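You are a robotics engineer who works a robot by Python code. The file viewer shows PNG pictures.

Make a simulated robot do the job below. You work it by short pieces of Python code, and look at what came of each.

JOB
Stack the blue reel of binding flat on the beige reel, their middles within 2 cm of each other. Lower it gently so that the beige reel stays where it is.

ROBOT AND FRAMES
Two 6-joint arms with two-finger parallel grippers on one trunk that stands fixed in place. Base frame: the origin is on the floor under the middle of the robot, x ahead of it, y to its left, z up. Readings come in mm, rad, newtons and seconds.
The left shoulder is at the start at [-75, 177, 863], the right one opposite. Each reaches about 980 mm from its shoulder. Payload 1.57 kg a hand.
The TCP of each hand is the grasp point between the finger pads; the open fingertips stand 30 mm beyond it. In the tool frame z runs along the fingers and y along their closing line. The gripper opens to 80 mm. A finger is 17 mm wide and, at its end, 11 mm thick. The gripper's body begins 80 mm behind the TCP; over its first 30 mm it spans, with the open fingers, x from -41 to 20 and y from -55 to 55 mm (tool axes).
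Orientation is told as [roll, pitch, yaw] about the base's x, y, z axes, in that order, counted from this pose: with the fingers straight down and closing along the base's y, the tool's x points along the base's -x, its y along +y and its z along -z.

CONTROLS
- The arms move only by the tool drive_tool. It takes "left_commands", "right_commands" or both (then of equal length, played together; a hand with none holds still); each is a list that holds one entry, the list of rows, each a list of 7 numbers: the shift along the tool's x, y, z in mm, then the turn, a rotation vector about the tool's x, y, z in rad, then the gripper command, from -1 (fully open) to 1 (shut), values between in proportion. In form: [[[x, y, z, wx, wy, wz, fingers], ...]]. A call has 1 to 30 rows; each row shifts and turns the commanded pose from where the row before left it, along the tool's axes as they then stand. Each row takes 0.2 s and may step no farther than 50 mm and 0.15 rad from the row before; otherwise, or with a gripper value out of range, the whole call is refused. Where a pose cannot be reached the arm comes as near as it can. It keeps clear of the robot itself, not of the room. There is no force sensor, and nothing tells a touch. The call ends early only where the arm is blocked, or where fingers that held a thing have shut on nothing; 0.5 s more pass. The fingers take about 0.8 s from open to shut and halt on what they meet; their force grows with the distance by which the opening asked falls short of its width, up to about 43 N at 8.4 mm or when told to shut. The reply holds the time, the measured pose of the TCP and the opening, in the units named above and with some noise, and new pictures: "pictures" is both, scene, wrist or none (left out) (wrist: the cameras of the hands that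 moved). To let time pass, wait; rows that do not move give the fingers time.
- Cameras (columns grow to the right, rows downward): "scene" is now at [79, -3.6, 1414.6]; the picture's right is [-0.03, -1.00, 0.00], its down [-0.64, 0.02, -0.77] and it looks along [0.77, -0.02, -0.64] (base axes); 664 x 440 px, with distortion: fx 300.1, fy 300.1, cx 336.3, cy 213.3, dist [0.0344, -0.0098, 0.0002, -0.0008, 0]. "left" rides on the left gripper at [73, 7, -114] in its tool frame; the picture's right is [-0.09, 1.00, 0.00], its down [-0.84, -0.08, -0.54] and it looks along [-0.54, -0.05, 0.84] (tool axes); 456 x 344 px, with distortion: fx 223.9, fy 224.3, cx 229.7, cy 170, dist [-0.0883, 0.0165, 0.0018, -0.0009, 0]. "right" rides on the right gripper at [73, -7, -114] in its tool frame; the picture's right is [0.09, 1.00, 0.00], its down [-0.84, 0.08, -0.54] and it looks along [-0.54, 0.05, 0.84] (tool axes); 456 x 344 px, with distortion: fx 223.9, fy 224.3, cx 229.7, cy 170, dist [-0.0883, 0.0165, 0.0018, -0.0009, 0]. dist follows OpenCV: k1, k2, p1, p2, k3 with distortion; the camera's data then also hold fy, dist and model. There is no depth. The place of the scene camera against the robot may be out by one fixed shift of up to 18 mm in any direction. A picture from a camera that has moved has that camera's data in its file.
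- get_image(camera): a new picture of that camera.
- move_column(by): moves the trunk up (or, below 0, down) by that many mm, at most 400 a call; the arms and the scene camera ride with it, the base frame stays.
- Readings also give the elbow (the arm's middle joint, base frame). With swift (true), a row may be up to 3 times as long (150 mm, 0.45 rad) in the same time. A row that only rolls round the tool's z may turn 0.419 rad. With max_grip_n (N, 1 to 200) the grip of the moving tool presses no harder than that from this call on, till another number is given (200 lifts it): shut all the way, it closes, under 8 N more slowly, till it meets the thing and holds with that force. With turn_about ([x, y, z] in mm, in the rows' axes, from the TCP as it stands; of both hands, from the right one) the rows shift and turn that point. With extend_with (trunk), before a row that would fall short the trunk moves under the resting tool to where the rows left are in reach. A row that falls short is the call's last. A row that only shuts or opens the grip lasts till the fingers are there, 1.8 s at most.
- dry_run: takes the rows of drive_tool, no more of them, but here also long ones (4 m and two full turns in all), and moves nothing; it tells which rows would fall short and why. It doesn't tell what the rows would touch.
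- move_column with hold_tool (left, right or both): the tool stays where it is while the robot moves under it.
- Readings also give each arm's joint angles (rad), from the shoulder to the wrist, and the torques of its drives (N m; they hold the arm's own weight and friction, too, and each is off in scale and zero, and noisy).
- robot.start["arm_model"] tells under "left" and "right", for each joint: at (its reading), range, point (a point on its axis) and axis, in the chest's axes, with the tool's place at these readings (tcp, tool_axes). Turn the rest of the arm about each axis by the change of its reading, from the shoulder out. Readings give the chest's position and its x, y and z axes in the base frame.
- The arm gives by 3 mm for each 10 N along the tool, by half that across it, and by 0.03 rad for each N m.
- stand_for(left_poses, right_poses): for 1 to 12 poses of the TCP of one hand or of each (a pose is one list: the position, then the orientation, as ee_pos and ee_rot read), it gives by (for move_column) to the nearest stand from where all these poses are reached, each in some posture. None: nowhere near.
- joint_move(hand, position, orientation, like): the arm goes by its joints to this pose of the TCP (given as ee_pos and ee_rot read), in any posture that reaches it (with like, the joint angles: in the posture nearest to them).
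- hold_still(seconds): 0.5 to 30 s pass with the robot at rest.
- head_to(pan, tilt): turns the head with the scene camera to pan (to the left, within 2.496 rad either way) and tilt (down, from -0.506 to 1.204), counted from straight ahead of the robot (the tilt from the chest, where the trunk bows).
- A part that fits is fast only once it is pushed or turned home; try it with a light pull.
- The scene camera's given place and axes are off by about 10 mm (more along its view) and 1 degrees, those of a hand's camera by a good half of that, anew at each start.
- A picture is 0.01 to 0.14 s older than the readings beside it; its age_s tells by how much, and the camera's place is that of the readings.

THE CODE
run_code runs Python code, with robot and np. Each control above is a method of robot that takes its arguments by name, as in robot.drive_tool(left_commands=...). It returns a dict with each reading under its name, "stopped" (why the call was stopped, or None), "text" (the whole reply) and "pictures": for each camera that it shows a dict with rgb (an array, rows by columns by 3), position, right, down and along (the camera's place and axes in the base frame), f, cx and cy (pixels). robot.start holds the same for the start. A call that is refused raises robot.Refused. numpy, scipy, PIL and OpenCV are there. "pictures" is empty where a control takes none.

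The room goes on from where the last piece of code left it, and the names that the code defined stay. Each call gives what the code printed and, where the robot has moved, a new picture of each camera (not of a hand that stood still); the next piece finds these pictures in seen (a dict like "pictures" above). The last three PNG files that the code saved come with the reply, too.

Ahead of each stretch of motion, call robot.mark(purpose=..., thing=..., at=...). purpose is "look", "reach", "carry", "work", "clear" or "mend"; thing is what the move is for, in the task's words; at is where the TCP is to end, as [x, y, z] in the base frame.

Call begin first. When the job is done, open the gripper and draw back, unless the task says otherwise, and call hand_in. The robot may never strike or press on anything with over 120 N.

Request:
begin()

```text
The code runs in /workdir/runs/start0.
t: 0.0
left_ee_pos: [518.5, 171.8, 926.8]
left_ee_rot: [0.0, 0.001, 0.001]
left_opening: 80.1
left_joint angles: [-0.009, 0.347, 0.0, 1.333, -0.002, 1.368, 0.009]
left_joint torques: [-2.52, -19.04, 0.02, -9.2, 0.03, 0.16, 0.06]
left_elbow: [105.1, 175.6, 1152.1]
right_ee_pos: [431.6, -202.1, 947.3]
right_ee_rot: [0.0, 0.001, -0.001]
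right_opening: 80.2
right_joint angles: [0.061, 0.072, 0.0, 1.386, 0.012, 1.37, -0.063]
right_joint torques: [0.09, -15.01, -1.21, -11.38, 0.03, -0.29, -0.32]
right_elbow: [16.4, -177.9, 1191.4]
trunk travel left (down, up): [-144.0, 184.0]
chest position: [-103.8, -0.1, 867.7]
chest axes: [[0.9797, -0.0002, -0.2003], [0.0002, 1.0, 0.0], [0.2003, 0.0, 0.9797]]
head pan, tilt: [-0.031, 0.695]
at 0 s; pictures: scene, right, left
```

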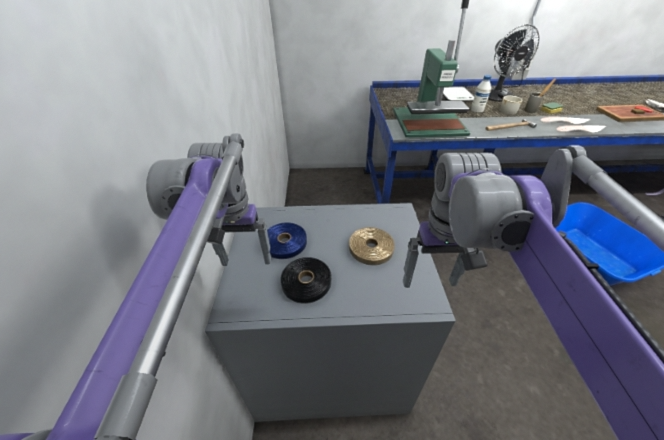

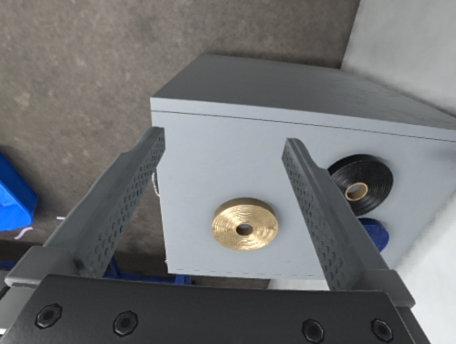

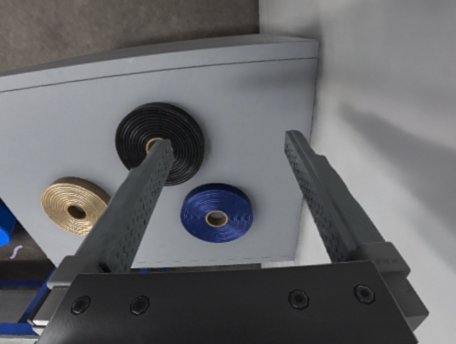

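```python
import cv2
from PIL import Image
S=robot.start
print(S.keys())
for k,p in S['pictures'].items():
    print(k,{a:b for a,b in p.items() if a!='rgb'})
print(S['arm_model'])
def crop(p,x0,y0,x1,y1,s,name):
    im=Image.fromarray(np.asarray(p['rgb']).astype(np.uint8)).crop((x0,y0,x1,y1)).resize(((x1-x0)*s,(y1-y0)*s),Image.BICUBIC)
    im.save(name)
P=S['pictures']
crop(P['scene'],250,205,410,315,6,'a.png')
crop(P['left'],30,90,270,260,4,'b.png')
crop(P['right'],195,140,405,265,5,'c.png')
```

```text
dict_keys(['stopped', 'text', 't', 'left_ee_pos', 'left_ee_rot', 'left_opening', 'left_joint angles', 'left_joint torques', 'left_elbow', 'right_ee_pos', 'right_ee_rot', 'right_opening', 'right_joint angles', 'right_joint torques', 'right_elbow', 'trunk travel left (down, up)', 'chest position', 'chest axes', 'head pan, tilt', 'pictures', 'arm_model'])
scene {'position': array([  79. ,   -3.6, 1414.6]), 'right': array([-0.0322, -0.9995,  0.    ]), 'down': array([-0.6402,  0.0207, -0.7679]), 'along': array([ 0.7675, -0.0248, -0.6406]), 'f': 300.1, 'cx': 336.3, 'cy': 213.3, 'fy': 300.1, 'dist': array([ 0.0344, -0.0098,  0.0002, -0.0008,  0.    ]), 'model': 'radial', 'age_s': 0.083}
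right {'position': array([ 359.7, -209.8, 1062.4]), 'right': array([-0.0905,  0.9959,  0.0021]), 'down': array([0.8377, 0.075 , 0.5408]), 'along': array([ 0.5385,  0.0508, -0.8411]), 'f': 223.9, 'cx': 229.7, 'cy': 170.0, 'fy': 224.3, 'dist': array([-0.0883,  0.0165,  0.0018, -0.0009,  0.    ]), 'model': 'radial', 'age_s': 0.079}
left {'position': array([ 447.4,  178.4, 1041.7]), 'right': array([ 9.250e-02,  9.957e-01, -9.000e-04]), 'down': array([ 0.836 , -0.0771,  0.5433]), 'along': array([ 0.5408, -0.051 , -0.8396]), 'f': 223.9, 'cx': 229.7, 'cy': 170.0, 'fy': 224.3, 'dist': array([-0.0883,  0.0165,  0.0018, -0.0009,  0.    ]), 'model': 'radial', 'age_s': 0.088}
{'left': {'at': [-0.0096, 0.34802, 0.0, 1.33413, -0.00175, 1.36834, 0.00925], 'range': [[-2.25147, 2.25147], [-0.90757, 1.46608], [0.0, 0.0], [0.48869, 2.9147], [-2.86234, 2.86234], [-2.00713, 2.00713], [-3.00197, 3.00197]], 'point': [[30.0, 176.6, -161.9], [30.0, 176.6, 0.0], [65.1, 176.2, 96.8], [147.0, 175.4, 322.6], [455.0, 172.5, 396.9], [555.0, 171.5, 396.9], [568.0, 171.5, 333.2]], 'axis': [[0.0, 0.0, 1.0], [0.0, 0.0, 0.0], [0.0, 0.0, 0.0], [0.0, 0.0, 0.0], [-1.0, 0.0096, 0.0], [0.0096, 1.0, 0.0017], [-0.201, 0.0003, 0.9796]], 'slides': [False, False, False, False, False, False, False], 'tcp': [599.2, 171.5, 181.4], 'tool_axes': [[-0.9796, 0.0004, -0.201], [0.0004, 1.0, -0.0002], [0.201, -0.0003, -0.9796]]}, 'right': {'at': [0.06109, 0.07208, 0.0, 1.38649, 0.01257, 1.36956, -0.06213], 'range': [[-2.25147, 2.25147], [-0.90757, 1.46608], [0.0, 0.0], [0.48869, 2.9147], [-2.86234, 2.86234], [-2.00713, 2.00713], [-3.00197, 3.00197]], 'point': [[30.0, -176.6, -161.9], [30.0, -176.6, 0.0], [37.4, -177.0, 102.7], [54.6, -178.1, 342.3], [365.5, -197.1, 400.4], [465.3, -203.2, 400.4], [478.3, -203.2, 336.7]], 'axis':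 [[0.0, 0.0, -1.0], [0.0, 0.0, 0.0], [0.0, 0.0, 0.0], [0.0, 0.0, 0.0], [0.9981, -0.0611, 0.0], [0.0611, 0.9981, 0.0125], [0.2003, 0.0, -0.9797]], 'slides': [False, False, False, False, False, False, False], 'tcp': [509.4, -203.2, 184.8], 'tool_axes': [[-0.9797, 0.0003, -0.2003], [0.0003, 1.0, 0.0001], [0.2003, 0.0, -0.9797]]}}
at 0 s; pictures: a.png, b.png, c.png
```

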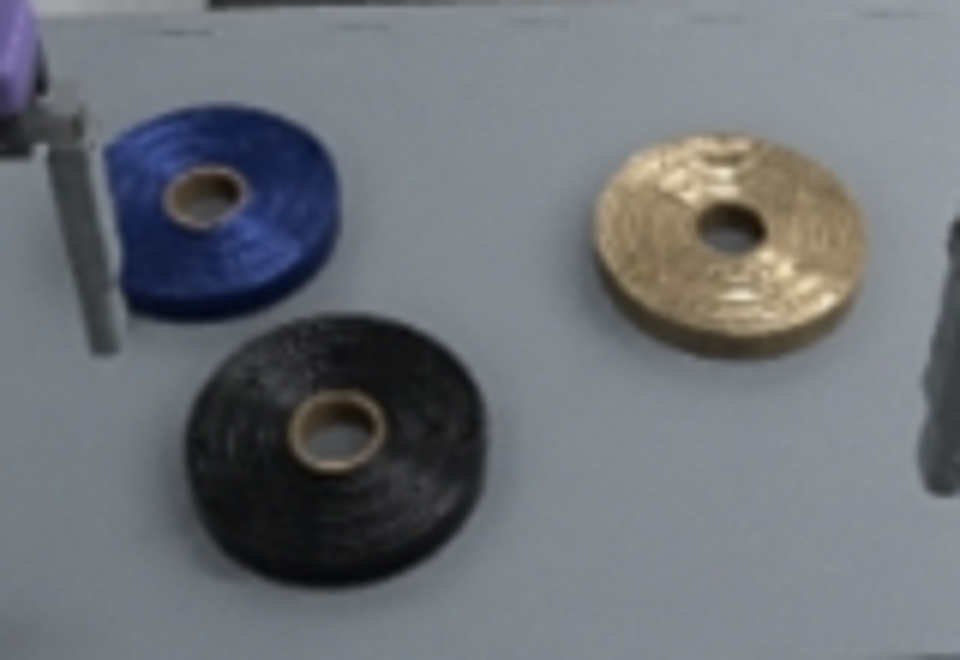

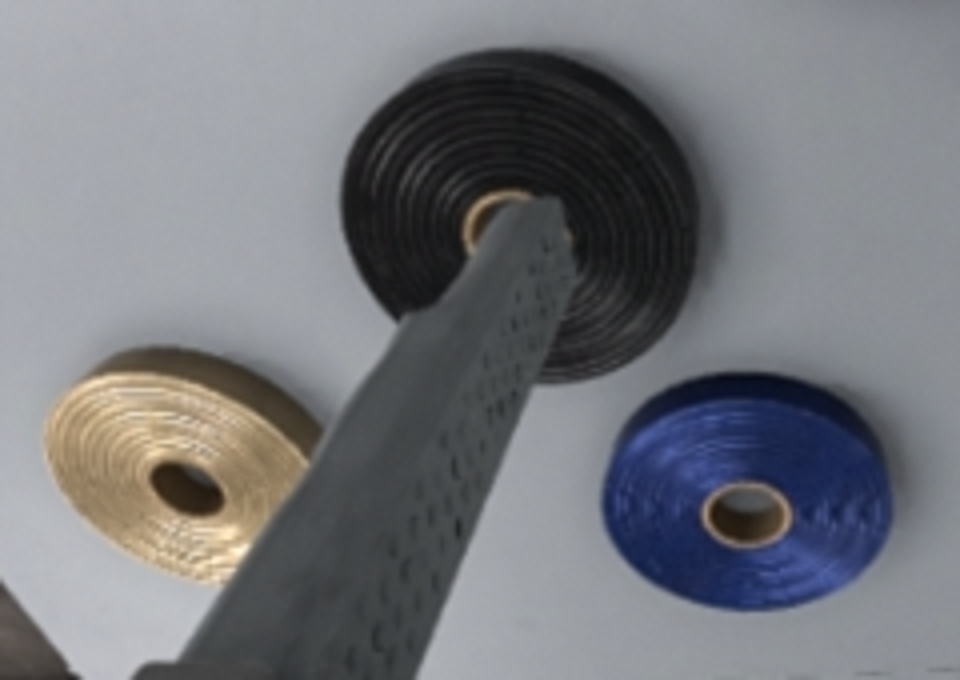

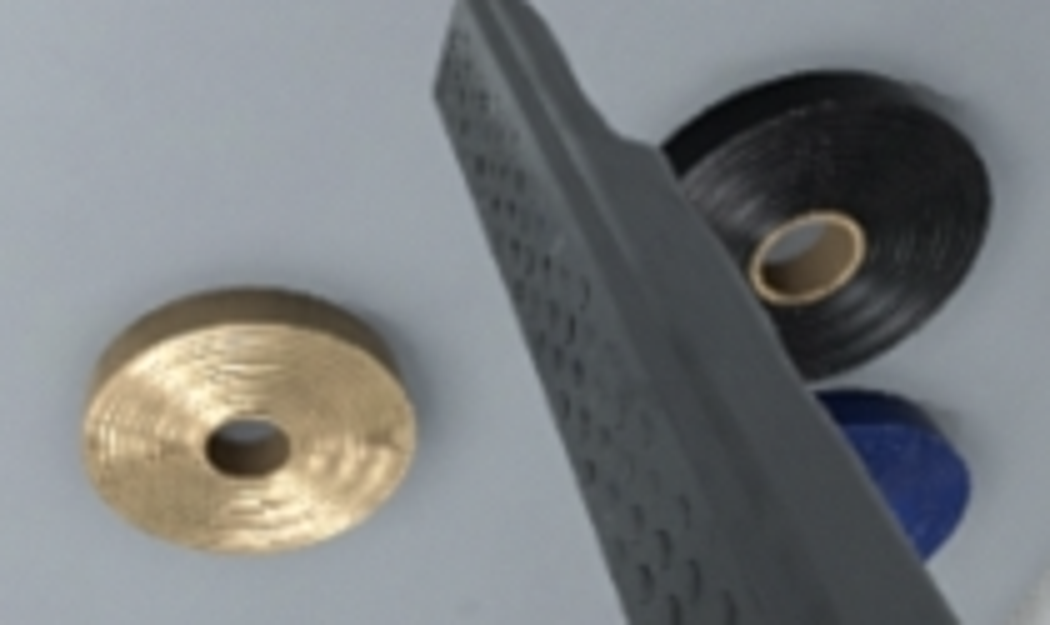

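```python
def ray(p,u,v):
    K=np.array([[p['f'],0,p['cx']],[0,p['fy'],p['cy']],[0,0,1]])
    x,y=cv2.undistortPoints(np.array([[[u,v]]],float),K,np.array(p['dist'],float))[0,0]
    d=np.array(p['along'])+x*np.array(p['right'])+y*np.array(p['down'])
    return np.array(p['position'],float),d/np.linalg.norm(d)
def proj(p,X):
    X=np.atleast_2d(X)-np.array(p['position'])
    c=np.stack([X@np.array(p['right']),X@np.array(p['down']),X@np.array(p['along'])],1)
    K=np.array([[p['f'],0,p['cx']],[0,p['fy'],p['cy']],[0,0,1]])
    return cv2.projectPoints(c,np.zeros(3),np.zeros(3),K,np.array(p['dist'],float))[0][:,0]
def tri(obs):
    A=np.zeros((3,3));b=np.zeros(3);R=[]
    for p,u,v in obs:
        o,d=ray(p,u,v);M=np.eye(3)-np.outer(d,d);A+=M;b+=M@o;R.append((o,M))
    X=np.linalg.solve(A,b)
    return X.round(1),[round(np.linalg.norm(M@(X-o)),1) for o,M in R]
def onz(p,u,v,z):
    o,d=ray(p,u,v);return o+d*(z-o[2])/d[2]
sc=lambda x,y:(P['scene'],250+x/6-.5,205+y/6-.5)
lf=lambda x,y:(P['left'],30+x/4-.5,90+y/4-.5)
rt=lambda x,y:(P['right'],195+x/5-.5,140+y/5-.5)
print('blue',tri([sc(206,198),lf(747,514)]))
print('beige',tri([sc(732,226),lf(187,488),rt(247,448)]),tri([lf(187,488),rt(247,448)]))
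print('black',tri([sc(337,431),rt(808,258)]), tri([sc(337,431),rt(808,258),lf(517,236)]),tri([rt(808,258),lf(517,236)]))
print('corner',tri([(P['scene'],455,320.5),(P['right'],150.5,97)]))
print('corner',tri([(P['scene'],207,331),(P['left'],319,39)]))
for z in (700,720,740):
    print(z)
    for n,pts in (('blue',[lf(747,514),lf(603,510),lf(890,510),lf(747,397),lf(747,610),lf(702,514),lf(792,514),lf(709,514),lf(786,514)]),('beige',[rt(247,448),rt(83,440),rt(415,440),rt(247,322),rt(247,553),rt(205,448),rt(290,448)])):
        print(n,[onz(*q,z).round(0)[:2].tolist() for q in pts])
```

```text
blue (array([713.7, 131.4, 784.7]), [np.float64(8.7), np.float64(8.7)])
beige (array([ 717.8, -141.2,  741.8]), [np.float64(17.8), np.float64(8.8), np.float64(9.7)]) (array([ 713.4, -146.8,  734.7]), [np.float64(0.5), np.float64(0.5)])
black (array([610. ,  64.4, 730.6]), [np.float64(9.6), np.float64(9.6)]) (array([597.8,  58. , 742.3]), [np.float64(13.2), np.float64(8.1), np.float64(5.8)]) (array([594.6,  54.4, 736. ]), [np.float64(0.2), np.float64(0.2)])
corner (array([ 441.4, -293.4,  785. ]), [np.float64(7.2), np.float64(7.2)])
corner (array([464.4, 289.1, 735.9]), [np.float64(2.8), np.float64(2.8)])
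700
blue [[785.0, 118.0], [776.0, 42.0], [789.0, 194.0], [708.0, 128.0], [862.0, 108.0], [783.0, 94.0], [787.0, 142.0], [783.0, 98.0], [787.0, 139.0]]
beige [[752.0, -140.0], [753.0, -217.0], [740.0, -62.0], [675.0, -150.0], [828.0, -130.0], [753.0, -160.0], [750.0, -120.0]]
720
blue [[765.0, 122.0], [757.0, 50.0], [769.0, 193.0], [693.0, 131.0], [838.0, 112.0], [763.0, 99.0], [767.0, 144.0], [764.0, 103.0], [767.0, 141.0]]
beige [[730.0, -144.0], [731.0, -216.0], [719.0, -71.0], [657.0, -153.0], [802.0, -135.0], [732.0, -162.0], [728.0, -125.0]]
740
blue [[746.0, 125.0], [737.0, 58.0], [749.0, 192.0], [677.0, 134.0], [814.0, 117.0], [744.0, 104.0], [748.0, 146.0], [744.0, 107.0], [747.0, 143.0]]
beige [[708.0, -148.0], [710.0, -216.0], [698.0, -79.0], [640.0, -157.0], [776.0, -139.0], [710.0, -165.0], [707.0, -130.0]]
at 0 s; pictures: none, as the robot has not moved
```

```python
from scipy.optimize import least_squares, brentq
zt=735
for n,top,bot in (('blue',lf(747,398),lf(747,372)),('beige',rt(247,322),rt(247,287)),('beigeL',lf(170,373),lf(185,349))):
    T=onz(*top,zt)
    o,d=ray(*bot)
    s=np.linalg.norm((T-o)[:2])/np.linalg.norm(d[:2])
    print(n,T.round(1),(o+s*d).round(1))
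for poses in ([[750,167,800,0,0,0],[750,167,742,0,0,0],[713,-103,767,0,0,0],[713,-103,850,0,0,0]],
              [[707,124,800,0,0,1.57],[707,124,742,0,0,1.57],[670,-146,767,0,0,1.57],[670,-146,850,0,0,1.57]]):
    r=robot.stand_for(left_poses=poses);print(r['text'])
r=robot.stand_for(right_poses=[[750,81,800,0,0,0],[750,81,742,0,0,0],[713,-189,767,0,0,0],[713,-189,850,0,0,0]]);print(r['text'])
r=robot.dry_run(left_commands=[[[-231,-5,127,0,0,0,-1],[0,0,58,0,0,0,-1],[0,0,-60,0,0,0,-1],[37,-270,0,0,0,0,-1],[0,0,35,0,0,0,-1],[0,0,-80,0,0,0,-1]]]);print(r['text'])
Image.fromarray(P['left']['rgb']).resize((1368,1032),Image.BICUBIC).save('a.png')
Image.fromarray(P['right']['rgb']).resize((1368,1032),Image.BICUBIC).save('b.png')
```

```text
blue [681.7 133.  735. ] [681.5 132.1 716.1]
beige [ 644.2 -155.7  735. ] [ 644.  -154.6  714.1]
beigeL [ 645.6 -120.5  735. ] [ 643.5 -121.9  719.2]
by: None
by: None
by: None
left hand would fall short: row 1, 2, 3, 4, 5, 6 (row 1: the arm is stretched; short by 126.0 mm and 0.0 rad; no clear posture reaches the last pose from here; with extend_with the robot looks for a place from which the rows are in reach)
at 0 s; pictures: scene, a.png, b.png
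```

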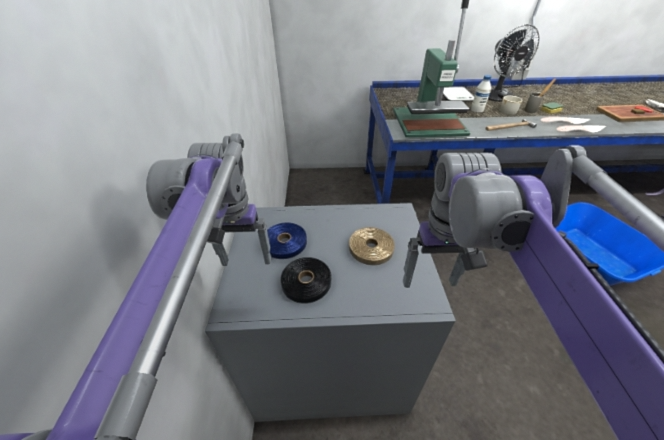

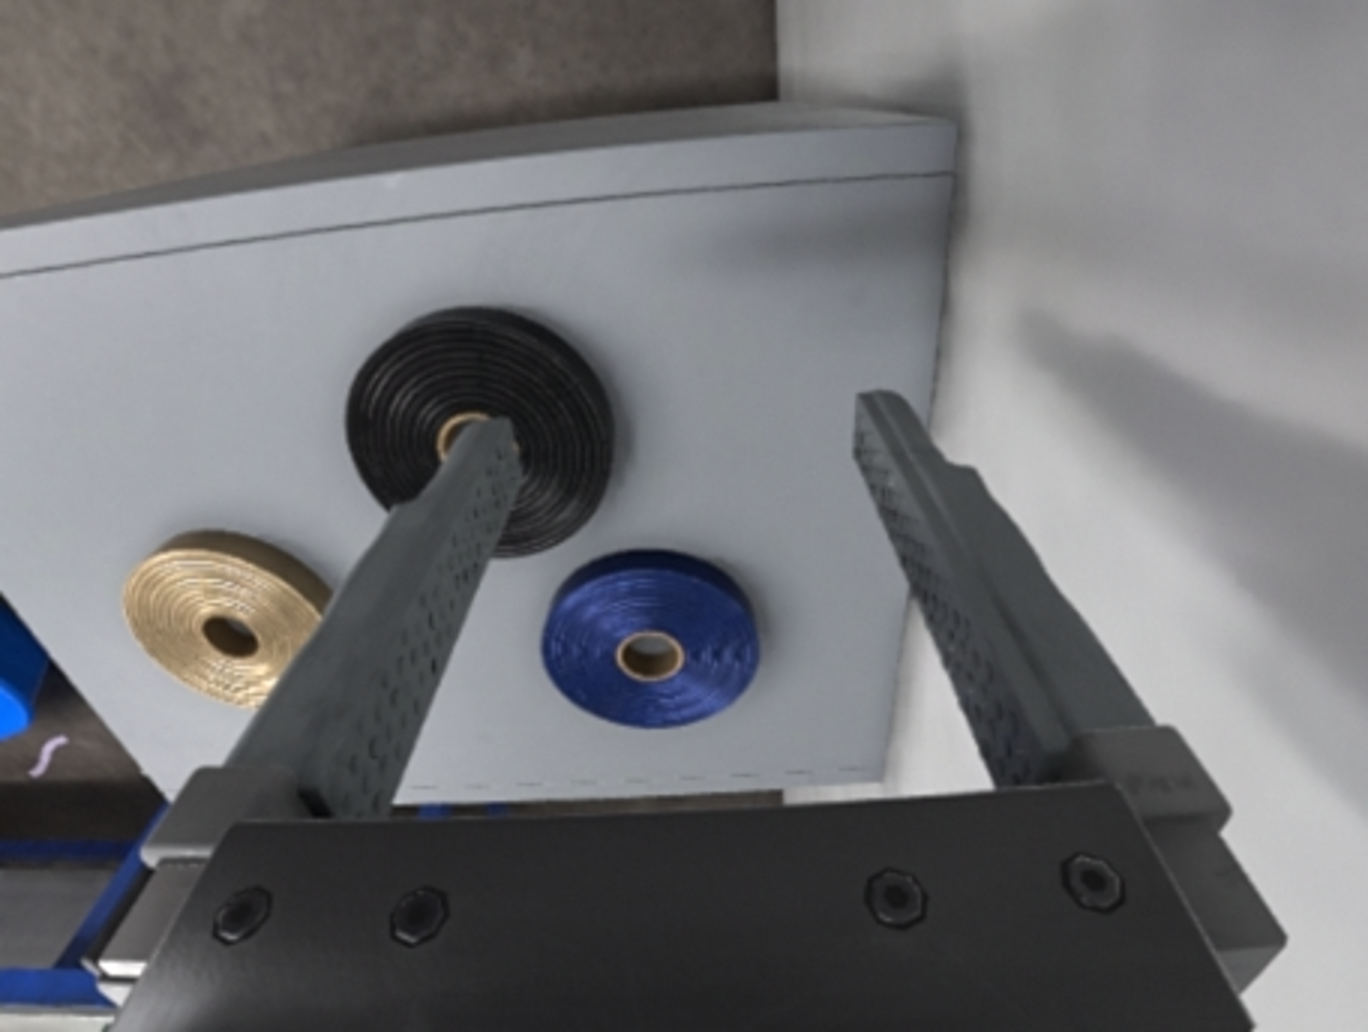

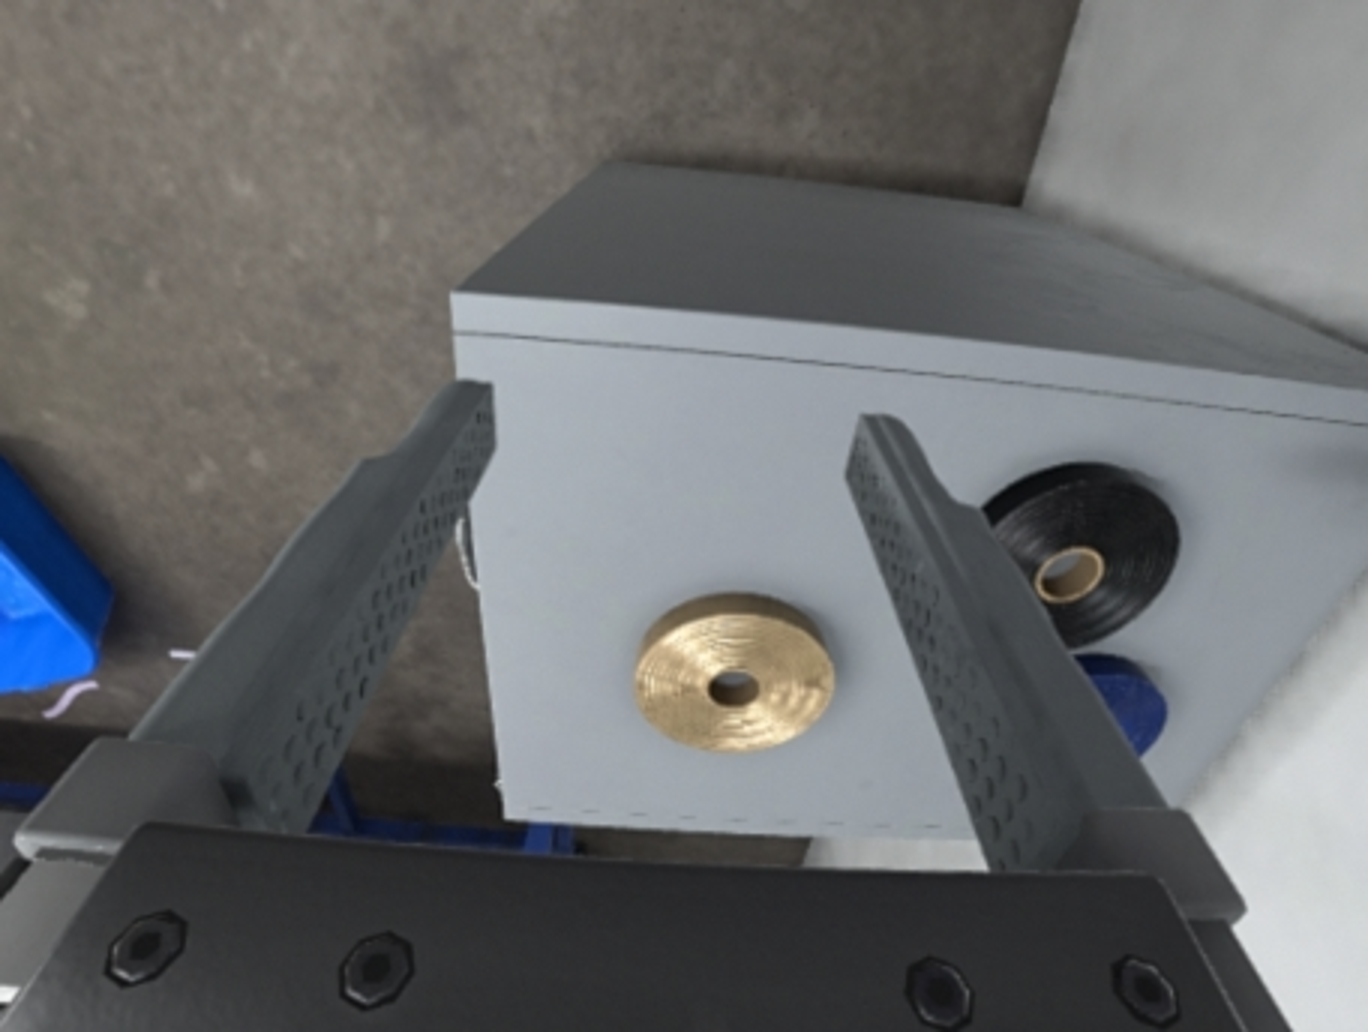

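```python
from scipy.spatial.transform import Rotation as Rot
R0=np.diag([-1.,1,-1])
def Rm(rpy): return Rot.from_euler('xyz',rpy).as_matrix()@R0
print(Rm([0,-.4,0])[:,2])
for x in (600,630,660,690,720):
    print(x,robot.stand_for(left_poses=[[x,167,745,0,0,0]])['text'])
for pit in (-.1,-.2,-.3,-.4,-.5,-.6,-.7,-.8):
    z=Rm([0,pit,0])[:,2]
    a=np.array([750,167,722])-z*25; b=np.array([713,-103,742])-z*25
    print(pit,[robot.stand_for(left_poses=q)['text'] for q in ([[*a,0,pit,0]],[[*b,0,pit,0]],[[*a,0,pit,0],[*(a+[0,0,60]),0,pit,0],[*b,0,pit,0],[*(b+[0,0,40]),0,pit,0]])])
```

```text
[ 0.38941834  0.         -0.92106099]
600 by: 100.0
630 by: 100.0
660 by: None
690 by: None
720 by: None
-0.1 ['by: None', 'by: None', 'by: None']
-0.2 ['by: None', 'by: None', 'by: None']
-0.3 ['by: None', 'by: None', 'by: None']
-0.4 ['by: 100.0', 'by: None', 'by: None']
-0.5 ['by: 100.0', 'by: 100.0', 'by: 100.0']
-0.6 ['by: 100.0', 'by: 100.0', 'by: 100.0']
-0.7 ['by: 100.0', 'by: 100.0', 'by: 100.0']
-0.8 ['by: 100.0', 'by: 100.0', 'by: 100.0']
at 0 s; pictures: scene
```

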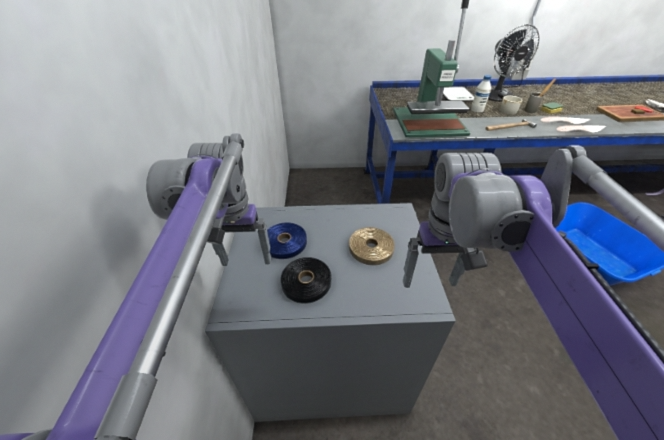

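```python
def rel(p0,R0_,p1,R1,g):
    return [*(R0_.T@(np.array(p1)-p0)),*Rot.from_matrix(R0_.T@R1).as_rotvec(),g]
p0=np.array(S['left_ee_pos']);Ra=Rm(S['left_ee_rot'])
def grasp_pose(c,ztip,pit,yaw,off=43):
    R=Rm([0,pit,yaw])
    return np.array([c[0],c[1],ztip])+R[:,1]*off-R[:,2]*25,R
for pit in (-.4,-.5,-.6,-.7):
    a,RA=grasp_pose((750,124),725,pit,0);b,RB=grasp_pose((713,-146),745,pit,-.35)
    for q,R in ((a,RA),(b,RB)):
        print(pit,q.round(),robot.dry_run(left_commands=[[[float(x) for x in rel(p0,Ra,q,R,-1)]]])['text'])
for pit in (-.35,-.4,-.45,-.5,-.55):
    out=[]
    for dx in (0,10,20,30,40):
        a,RA=grasp_pose((750+dx,124),725,pit,0);b,RB=grasp_pose((713+dx,-146),745,pit,-.35)
        out.append((dx,robot.stand_for(left_poses=[[*a,0,pit,0],[*(a+[0,0,60]),0,pit,0]])['by'],robot.stand_for(left_poses=[[*b,0,pit,-.35],[*(b+[0,0,40]),0,pit,-.35]])['by']))
    print(pit,out)
```

```text
-0.4 [740. 167. 748.] every row is in reach
-0.4 [ 719. -102.  768.] left hand would fall short: row 1 (row 1: the arm is stretched; short by 23.0 mm and 0.035 rad; the last pose is in reach with the trunk moved by 50.0 mm; with extend_with the robot looks for a place from which the rows are in reach)
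-0.5 [738. 167. 747.] every row is in reach
-0.5 [ 716. -101.  767.] every row is in reach
-0.6 [736. 167. 746.] every row is in reach
-0.6 [ 714. -101.  766.] every row is in reach
-0.7 [734. 167. 744.] every row is in reach
-0.7 [ 713. -100.  764.] every row is in reach
-0.35 [(0, None, None), (10, None, None), (20, None, None), (30, None, None), (40, None, None)]
-0.4 [(0, 100.0, None), (10, None, None), (20, None, None), (30, None, None), (40, None, None)]
-0.45 [(0, 100.0, None), (10, 100.0, None), (20, None, None), (30, None, None), (40, None, None)]
-0.5 [(0, 100.0, None), (10, 100.0, None), (20, 100.0, None), (30, None, None), (40, None, None)]
-0.55 [(0, 100.0, 100.0), (10, 100.0, None), (20, 100.0, None), (30, 100.0, None), (40, None, None)]
at 0 s; pictures: scene
```

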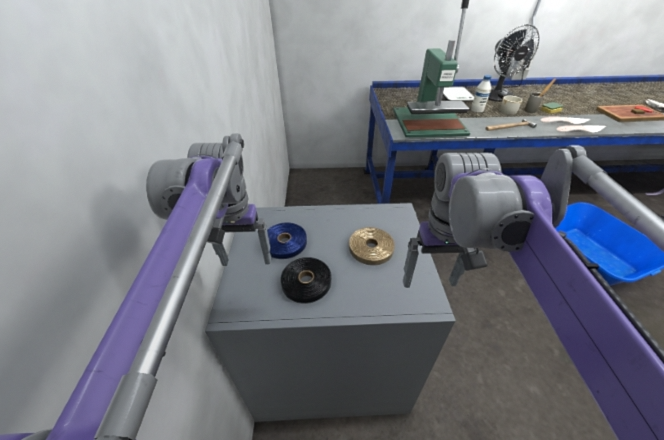

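```python
def ok(q,R):
    return 'every row' in robot.dry_run(left_commands=[[[float(x) for x in rel(p0,Ra,q,R,-1)]]])['text']
def margin(c,z,pit,yaw):
    m=None
    for dx in range(-20,70,10):
        q,R=grasp_pose((c[0]+dx,c[1]),z,pit,yaw)
        if ok(q,R): m=dx
        else: break
    return m
for pit in (-.5,-.55,-.6,-.65):
    print(pit,'blue',[margin((750,124),z,pit,0) for z in (725,790)],'beige',[(yaw,[margin((713,-146),z,pit,yaw) for z in (745,790)]) for yaw in (0,-.15,-.3)])
```

```text
-0.5 blue [40, 30] beige [(0, [20, 10]), (-0.15, [20, 10]), (-0.3, [10, 0])]
-0.55 blue [50, 40] beige [(0, [30, 20]), (-0.15, [30, 20]), (-0.3, [30, 20])]
-0.6 blue [60, 50] beige [(0, [40, 30]), (-0.15, [40, 30]), (-0.3, [40, 30])]
-0.65 blue [60, 60] beige [(0, [50, 50]), (-0.15, [50, 50]), (-0.3, [50, 40])]
at 0 s; pictures: scene
```

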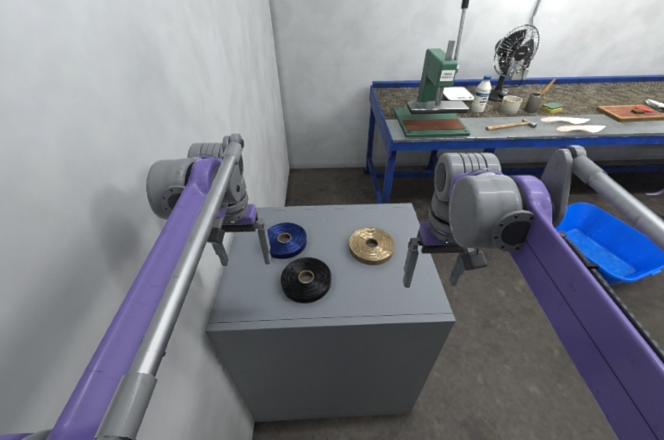

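```python
from scipy.spatial.transform import Slerp
def rows_from(pa,Ra_,poses,gs):
    rows=[];p,R=np.array(pa,float),Ra_
    for (q,Q),g in zip(poses,gs):
        rows.append([float(x) for x in rel(p,R,q,Q,g)]);p,R=np.array(q,float),Q
    return rows
def ease(n): 
    t=np.arange(1,n+1)/n;return t*t*(3-2*t)
def bez(ctrl,s):
    c=[np.array(x,float) for x in ctrl]
    while len(c)>1: c=[(1-s)*a+s*b for a,b in zip(c,c[1:])]
    return c[0]
def curve(ctrl,Ra_,Rb_,n):
    sl=Slerp([0,1],Rot.from_matrix([Ra_,Rb_]))
    return [(bez(ctrl,s),sl(s).as_matrix()) for s in ease(n)]
gr=lambda w:1-w/40
PIT=-.55
G,RG=grasp_pose((750,124),728,PIT,0,41)
pre=G-RG[:,2]*70
print(G,pre)
poses=curve([p0,pre-RG[:,2]*50,pre],Ra,RG,11)
rows=rows_from(p0,Ra,poses,[gr(70)]*11)
d=robot.dry_run(left_commands=[rows]);print(d['text'])
if 'every row' in d['text']:
    robot.mark(purpose='reach',thing='blue reel of binding',at=[float(x) for x in pre])
    r=robot.drive_tool(left_commands=[rows]);print(r['text'])
```

```text
[736.93281928 165.         749.31311305] [700.34471325 165.         808.9898296 ]
every row is in reach
t: 2.6
left_ee_pos: [702.1, 165.9, 808.6]
left_ee_rot: [-0.005, -0.548, 0.001]
left_opening: 70.2
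left_joint angles: [-0.016, 0.642, 0.0, 1.606, -0.01, 0.82, 0.021]
left_joint torques: [-3.24, -24.01, 0.13, -9.44, 0.06, -0.44, 0.1]
left_elbow: [182.2, 173.7, 1089.4]
right_ee_pos: [431.7, -202.1, 947.3]
right_ee_rot: [0.0, 0.001, -0.001]
right_opening: 80.2
right_joint angles: [0.061, 0.072, 0.0, 1.386, 0.012, 1.37, -0.063]
right_joint torques: [-0.01, -15.55, -0.94, -11.11, 0.07, -0.28, -0.22]
right_elbow: [16.4, -177.9, 1191.4]
left joints allow a turn about the tool's z of: [2.967, -2.967]
trunk travel left (down, up): [-144.0, 184.0]
chest position: [-103.8, -0.1, 867.7]
chest axes: [[0.9797, 0.0, -0.2003], [0.0, 1.0, 0.0], [0.2003, 0.0, 0.9797]]
head pan, tilt: [-0.031, 0.695]
at 3 s; pictures: scene, left
```

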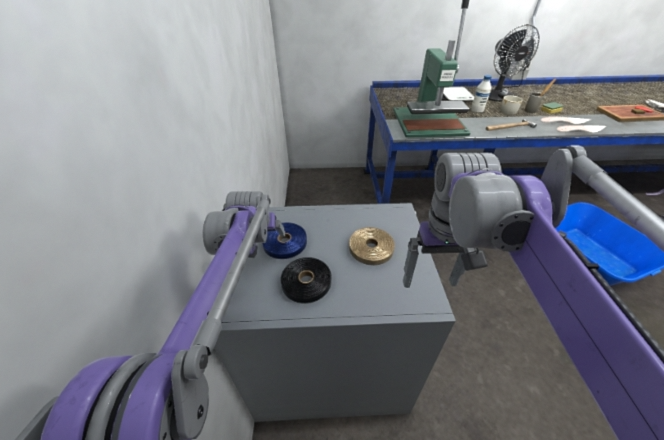

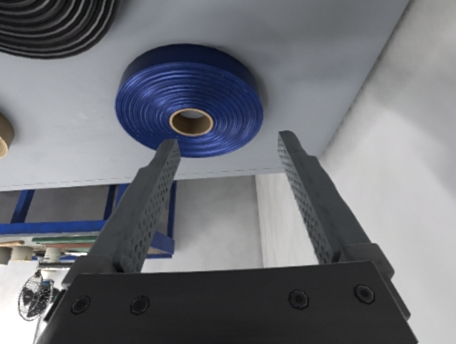

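```python
g=robot.get_image(camera='left');L1=g['pictures']['left'];print(g['text'])
print({a:b for a,b in L1.items() if a!='rgb'})
ims=[np.asarray(L1['rgb'],float)]+[np.asarray(robot.get_image(camera='left')['pictures']['left']['rgb'],float) for _ in range(2)]
L1=dict(L1);L1['rgb']=np.mean(ims,0).round().astype(np.uint8)
crop(L1,105,30,325,180,6,'a.png')
crop(P['left'],140,120,320,260,7,'b.png')
```

```text
taken
{'position': array([580.1, 171.4, 869.1]), 'right': array([0.0797, 0.9958, 0.0454]), 'down': array([ 0.432 , -0.0756,  0.8987]), 'along': array([ 0.8984, -0.052 , -0.4361]), 'f': 223.9, 'cx': 229.7, 'cy': 170.0, 'fy': 224.3, 'dist': array([-0.0883,  0.0165,  0.0018, -0.0009,  0.    ]), 'model': 'radial', 'age_s': 0.081}
at 3 s; pictures: a.png, b.png
```

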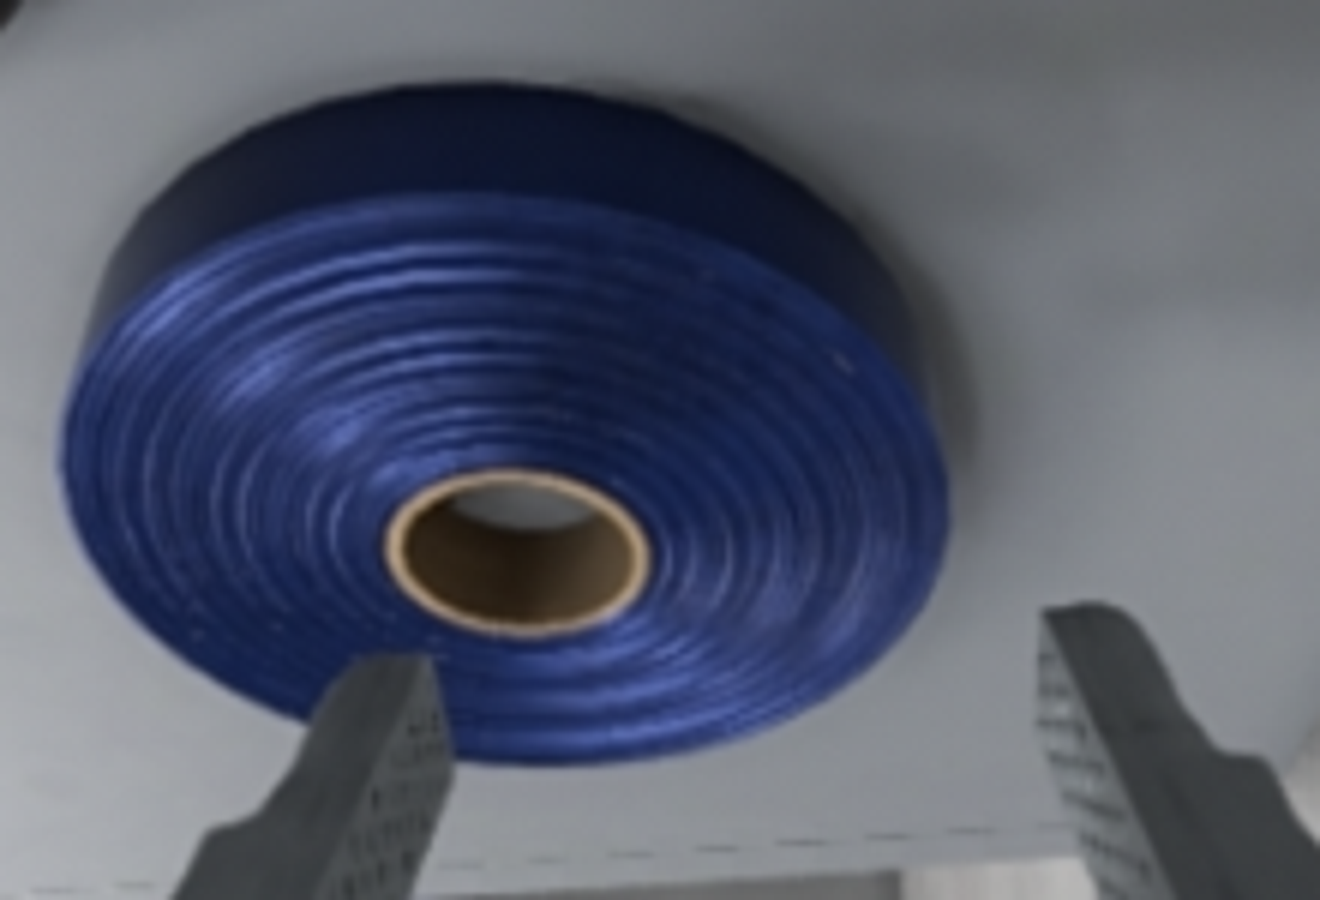

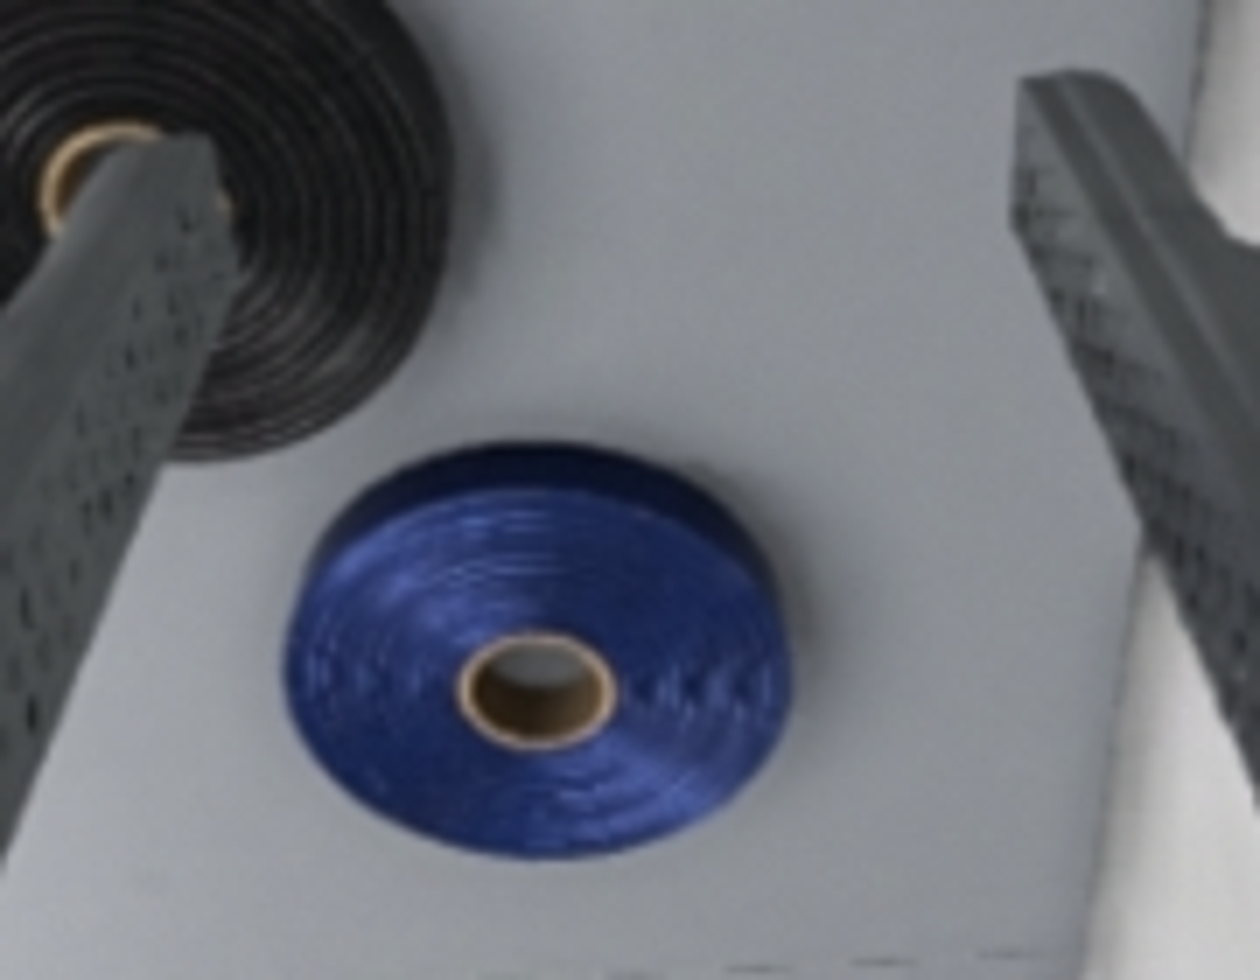

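```python
from scipy.ndimage import map_coordinates, gaussian_filter
r1=r
def cor(p,R,e):
    q=dict(p);D=R@Rot.from_rotvec(e[3:]).as_matrix()@R.T
    q['position']=np.array(p['position'])+R@e[:3]
    for k in('right','down','along'): q[k]=D@np.array(p[k])
    return q
def uv(pts,x0,y0,s): return np.array(pts,float)/s+[x0-.5,y0-.5]
def snap(p,pts,c,rng=1.6):
    im=np.asarray(p['rgb'],float);out=[]
    for q in pts:
        n=(q-c)/np.linalg.norm(q-c);t=np.arange(-rng,rng+.01,.1)
        f=lambda tt:np.stack([map_coordinates(im[...,k],[q[1]+tt*n[1],q[0]+tt*n[0]],order=3) for k in range(3)],1)
        gd=np.linalg.norm(f(t+.5)-f(t-.5),axis=1);out.append(q+n*t[gd.argmax()])
    return np.array(out)
A=lambda pts:uv(pts,105,30,6);B=lambda pts:uv(pts,140,120,7)
cA=A([(517,552)])[0];cB=B([(538,690)])[0]
Lq=lambda pts:uv(pts,30,90,4);Rq=lambda pts:uv(pts,195,140,5);Sq=lambda pts:uv(pts,250,205,6)
obs=[('L1','bt',snap(L1,A([(59,455),(250,232),(480,192),(720,245),(951,505),(880,655),(700,750),(560,768),(250,700),(130,600)]),cA)),
('L1','bb',snap(L1,A([(140,213),(250,128),(370,90),(480,80),(700,130),(850,235)]),cA)),
('L1','bc',snap(L1,A([(384,548),(651,556),(515,466),(522,638)]),cA,.8)),
('L1','bi',snap(L1,A([(404,548),(630,556),(522,624)]),cA,.8)),
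('L1','bib',A([(525,531)])),
('L0','bt',snap(P['left'],B([(283,670),(535,484),(793,680),(540,860),(350,790),(725,800)]),cB)),
('L0','bb',snap(P['left'],B([(530,440),(400,470),(680,478)]),cB)),
('L0','bc',snap(P['left'],B([(458,690),(618,691),(538,631),(538,751)]),cB,.8)),
('R0','gt',snap(P['right'],Rq([(83,440),(415,440),(247,322),(247,553),(130,515),(365,515),(150,345),(345,345)]),Rq([(247,448)])[0])),
('R0','gb',snap(P['right'],Rq([(247,287),(150,312),(345,312)]),Rq([(247,448)])[0])),
('L0','gt',snap(P['left'],Lq([(44,440),(130,370),(230,397),(100,535),(200,582)]),Lq([(187,488)])[0])),
('L0','gb',snap(P['left'],Lq([(160,346),(260,378)]),Lq([(187,488)])[0])),
('R0','bt',snap(P['right'],Rq([(970,485),(935,548),(880,425)]),Rq([(860,510)])[0])),
]
pobs=[('S','b',Sq([(206,198)])[0]),('S','g',Sq([(732,226)])[0]),('S','k',Sq([(337,431)])[0]),('L0','g',Lq([(187,488)])[0]),('R0','g',Rq([(247,448)])[0]),('R0','k',Rq([(808,258)])[0]),('L0','k',B([(136,203)])[0]),
('S','c1',np.array([455,320.5])),('R0','c1',np.array([150,97.])),('S','c2',np.array([207,331.])),('L0','c2',np.array([319,40.])),('S','c3',np.array([411.5,203.5])),('R0','c3',np.array([168,272.5]))]
RL0=Rm(S['left_ee_rot']);RR0=Rm(S['right_ee_rot']);RL1=Rm(r1['left_ee_rot'])
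def unpack(x):
    cams={'L0':cor(P['left'],RL0,x[0:6]),'L1':cor(L1,RL1,x[0:6]),'R0':cor(P['right'],RR0,x[6:12]),'S':cor(P['scene'],np.eye(3),x[12:18])}
    bx,by,bz,tz,br,cr,ir,gx,gy,gz,grr,kx,ky,kz,fw,cz=x[18:34]
    circ={'bt':(bx,by,bz,br),'bb':(bx,by,tz,br),'bc':(bx,by,bz+cz,cr),'bi':(bx,by,bz+cz,ir),'bib':(bx,by,tz,ir),'gt':(gx,gy,gz,grr),'gb':(gx,gy,tz,grr)}
    pts={'b':(bx,by,bz+cz),'g':(gx,gy,gz),'k':(kx,ky,kz),'c1':(*x[34:36],tz),'c2':(*x[36:38],tz),'c3':(*x[38:40],tz)}
    return cams,circ,pts,fw,cz
def cres(cam,c,pts):
    out=[]
    for u,v in pts:
        f=lambda u,v:np.linalg.norm(onz(cam,u,v,c[2])[:2]-c[:2])-c[3]
        e=f(u,v);gn=np.hypot(f(u+.5,v)-e,f(u,v+.5)-e)*2
        out.append(e/gn)
    return out
def res(x):
    cams,circ,pts,fw,cz=unpack(x);o=[]
    for cn,k,q in obs:o+=list(np.array(cres(cams[cn],np.array(circ[k]),q))/.5)
    for cn,k,q in pobs:o+=list((proj(cams[cn],np.array(pts[k]))[0]-q)/(1.2 if k[0]=='c' else .6))
    for cn,pp,R,w,q in(('L1',r1['left_ee_pos'],RL1,35.1,A([(1042,610),(1036,722),(430,655),(455,768)])),('L0',S['left_ee_pos'],RL0,40,B([(1020,80),(1010,222),(208,135),(242,268)])),('R0',S['right_ee_pos'],RR0,40,uv([(862,415),(845,475),(493,383),(496,445)],0,0,3))):
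        X=np.array(pp)+np.array([[fw,w,30],[-fw,w,30],[fw,-w,30],[-fw,-w,30]])@R.T
        o+=list(((proj(cams[cn],X)-q)/1.2).ravel())
    sg=np.array([4,4,4,.008,.008,.008]);o+=list(x[:6]/sg)+list(x[6:12]/sg)+list(x[12:18]/np.array([14,14,14,.016,.016,.016]))+[cz/1.5]
    return np.array(o)
x0=np.r_[np.zeros(18),750,124,735,715,68,21,18,713,-146,735,69,595,54,735,8,0,470,-300,470,290,880,-300]
so=least_squares(res,x0,x_scale=np.r_[[1,1,1,.002,.002,.002]*3,np.ones(22)],loss='soft_l1');X=so.x
sd=np.sqrt(np.diag(np.linalg.inv(so.jac.T@so.jac)))
np.set_printoptions(suppress=True,precision=3,linewidth=150)
print(X[:18].reshape(3,6))
for n,a,b in zip('bx,by,bz,tz,br,cr,ir,gx,gy,gz,grr,kx,ky,kz,fw,cz'.split(','),X[18:],sd[18:]):print(n,round(a,1),round(b,1))
print(X[34:]);print(res(X).round(1))
print(tri([(L1,*cA),(P['left'],*cB)]))
```

```text
[[-2.224  1.524  2.671  0.     0.003 -0.01 ]
 [-5.338  5.033  9.925  0.002 -0.007  0.001]
 [ 0.992 -3.199 -8.795  0.005  0.016 -0.015]]
bx 754.5 2.0
by 128.5 0.5
bz 730.3 1.4
tz 709.1 1.6
br 69.3 0.6
cr 21.2 0.3
ir 18.5 0.4
gx 717.7 1.9
gy -142.7 1.1
gz 730.8 1.6
grr 68.9 0.6
kx 599.6 1.6
ky 56.1 0.9
kz 729.9 1.9
fw 7.6 0.4
cz 0.4 0.5
[ 465.094 -318.929  467.218  295.609  929.592 -321.146]
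[-1.6 -0.1 -0.3 -0.2 -0.4  0.2 -0.1 -0.  -0.  -0.5  0.5  0.5 -0.2  0.  -0.1  0.7 -0.1 -0.8  0.   0.9  0.2 -0.2 -0.8  1.   0.   0.7  0.1  0.4 -0.
  0.3 -0.3  0.4  0.3  0.2  0.   0.4  0.6 -2.   0.3  0.  -2.9  0.4  0.6  0.3  0.1  0.   0.3 -0.3  0.3  0.1  0.2 -0.2  0.2 -0.4 -0.1  0.1 -0.1  0.1
  0.6 -0.2 -0.1  0.7  0.2  0.3  0.1 -0.1  0.7 -0.   0.2 -0.5 -0.   0.7 -0.1 -0.8 -0.  -0.4 -1.1 -0.3 -0.4 -0.1 -0.1 -0.3 -0.  -0.2  0.2  0.6  0.5
  1.3  1.1  0.8  1.2  0.8 -1.  -1.4 -0.5 -1.8 -0.6 -0.5 -0.8 -0.6 -0.7 -0.2 -0.  -0.3  0.4  0.2  0.7  0.3 -0.6  0.4  0.7  0.   0.4 -1.2 -1.3  1.3
  2.5  0.3 -0.9  0.1  0.1 -0.2 -0.6  0.3  1.  -0.9  0.3]
(array([770.3, 120.9, 715.1]), [np.float64(0.1), np.float64(0.1)])
at 3 s; pictures: none, as the robot has not moved
```

```python
tip=lambda x,y,z,R=RG:np.array([x,y,z])-30*R[:,2]
m=tip(751,169.6,740)
pa=np.array(r['left_ee_pos']);Rc=Rm(r['left_ee_rot'])
rows=rows_from(pa,Rc,curve([pa,m],Rc,RG,5),[gr(70)]*5)
robot.mark(purpose='reach',thing='blue reel of binding',at=[float(x) for x in tip(760,169.8,716.5)])
r=robot.drive_tool(left_commands=[rows]);print(r['text']);r2=r
def still(cam,n=3):
    ps=[robot.get_image(camera=cam)['pictures'][cam] for _ in range(n)]
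    q=dict(ps[-1]);q['rgb']=np.mean([np.asarray(p['rgb'],float) for p in ps],0).round().astype(np.uint8);return q
L2=still('left');print(m,L2['position'],L2['along'])
crop(L2,80,40,320,205,6,'a.png')
```

```text
t: 4.0
left_ee_pos: [733.2, 169.1, 765.5]
left_ee_rot: [0.008, -0.556, -0.006]
left_opening: 70.2
left_joint angles: [-0.014, 0.789, 0.0, 1.62, -0.017, 0.813, 0.019]
left_joint torques: [-2.94, -25.86, -0.61, -9.65, -0.06, -0.45, 0.12]
left_elbow: [211.4, 173.9, 1051.4]
right_ee_pos: [431.6, -202.1, 947.4]
right_ee_rot: [0.0, 0.001, -0.001]
right_opening: 80.2
right_joint angles: [0.061, 0.072, 0.0, 1.386, 0.012, 1.37, -0.063]
right_joint torques: [-0.15, -15.2, -0.54, -11.9, -0.02, -0.28, -0.3]
right_elbow: [16.4, -177.9, 1191.4]
left joints allow a turn about the tool's z of: [2.967, -2.967]
trunk travel left (down, up): [-144.0, 184.0]
chest position: [-103.8, -0.1, 867.7]
chest axes: [[0.9797, 0.0, -0.2003], [0.0, 1.0, 0.0], [0.2003, 0.0, 0.9797]]
head pan, tilt: [-0.031, 0.695]
[735.319 169.6   765.576] [609.9 174.7 825.1] [ 0.902 -0.051 -0.428]
at 4 s; pictures: scene, left, a.png
```

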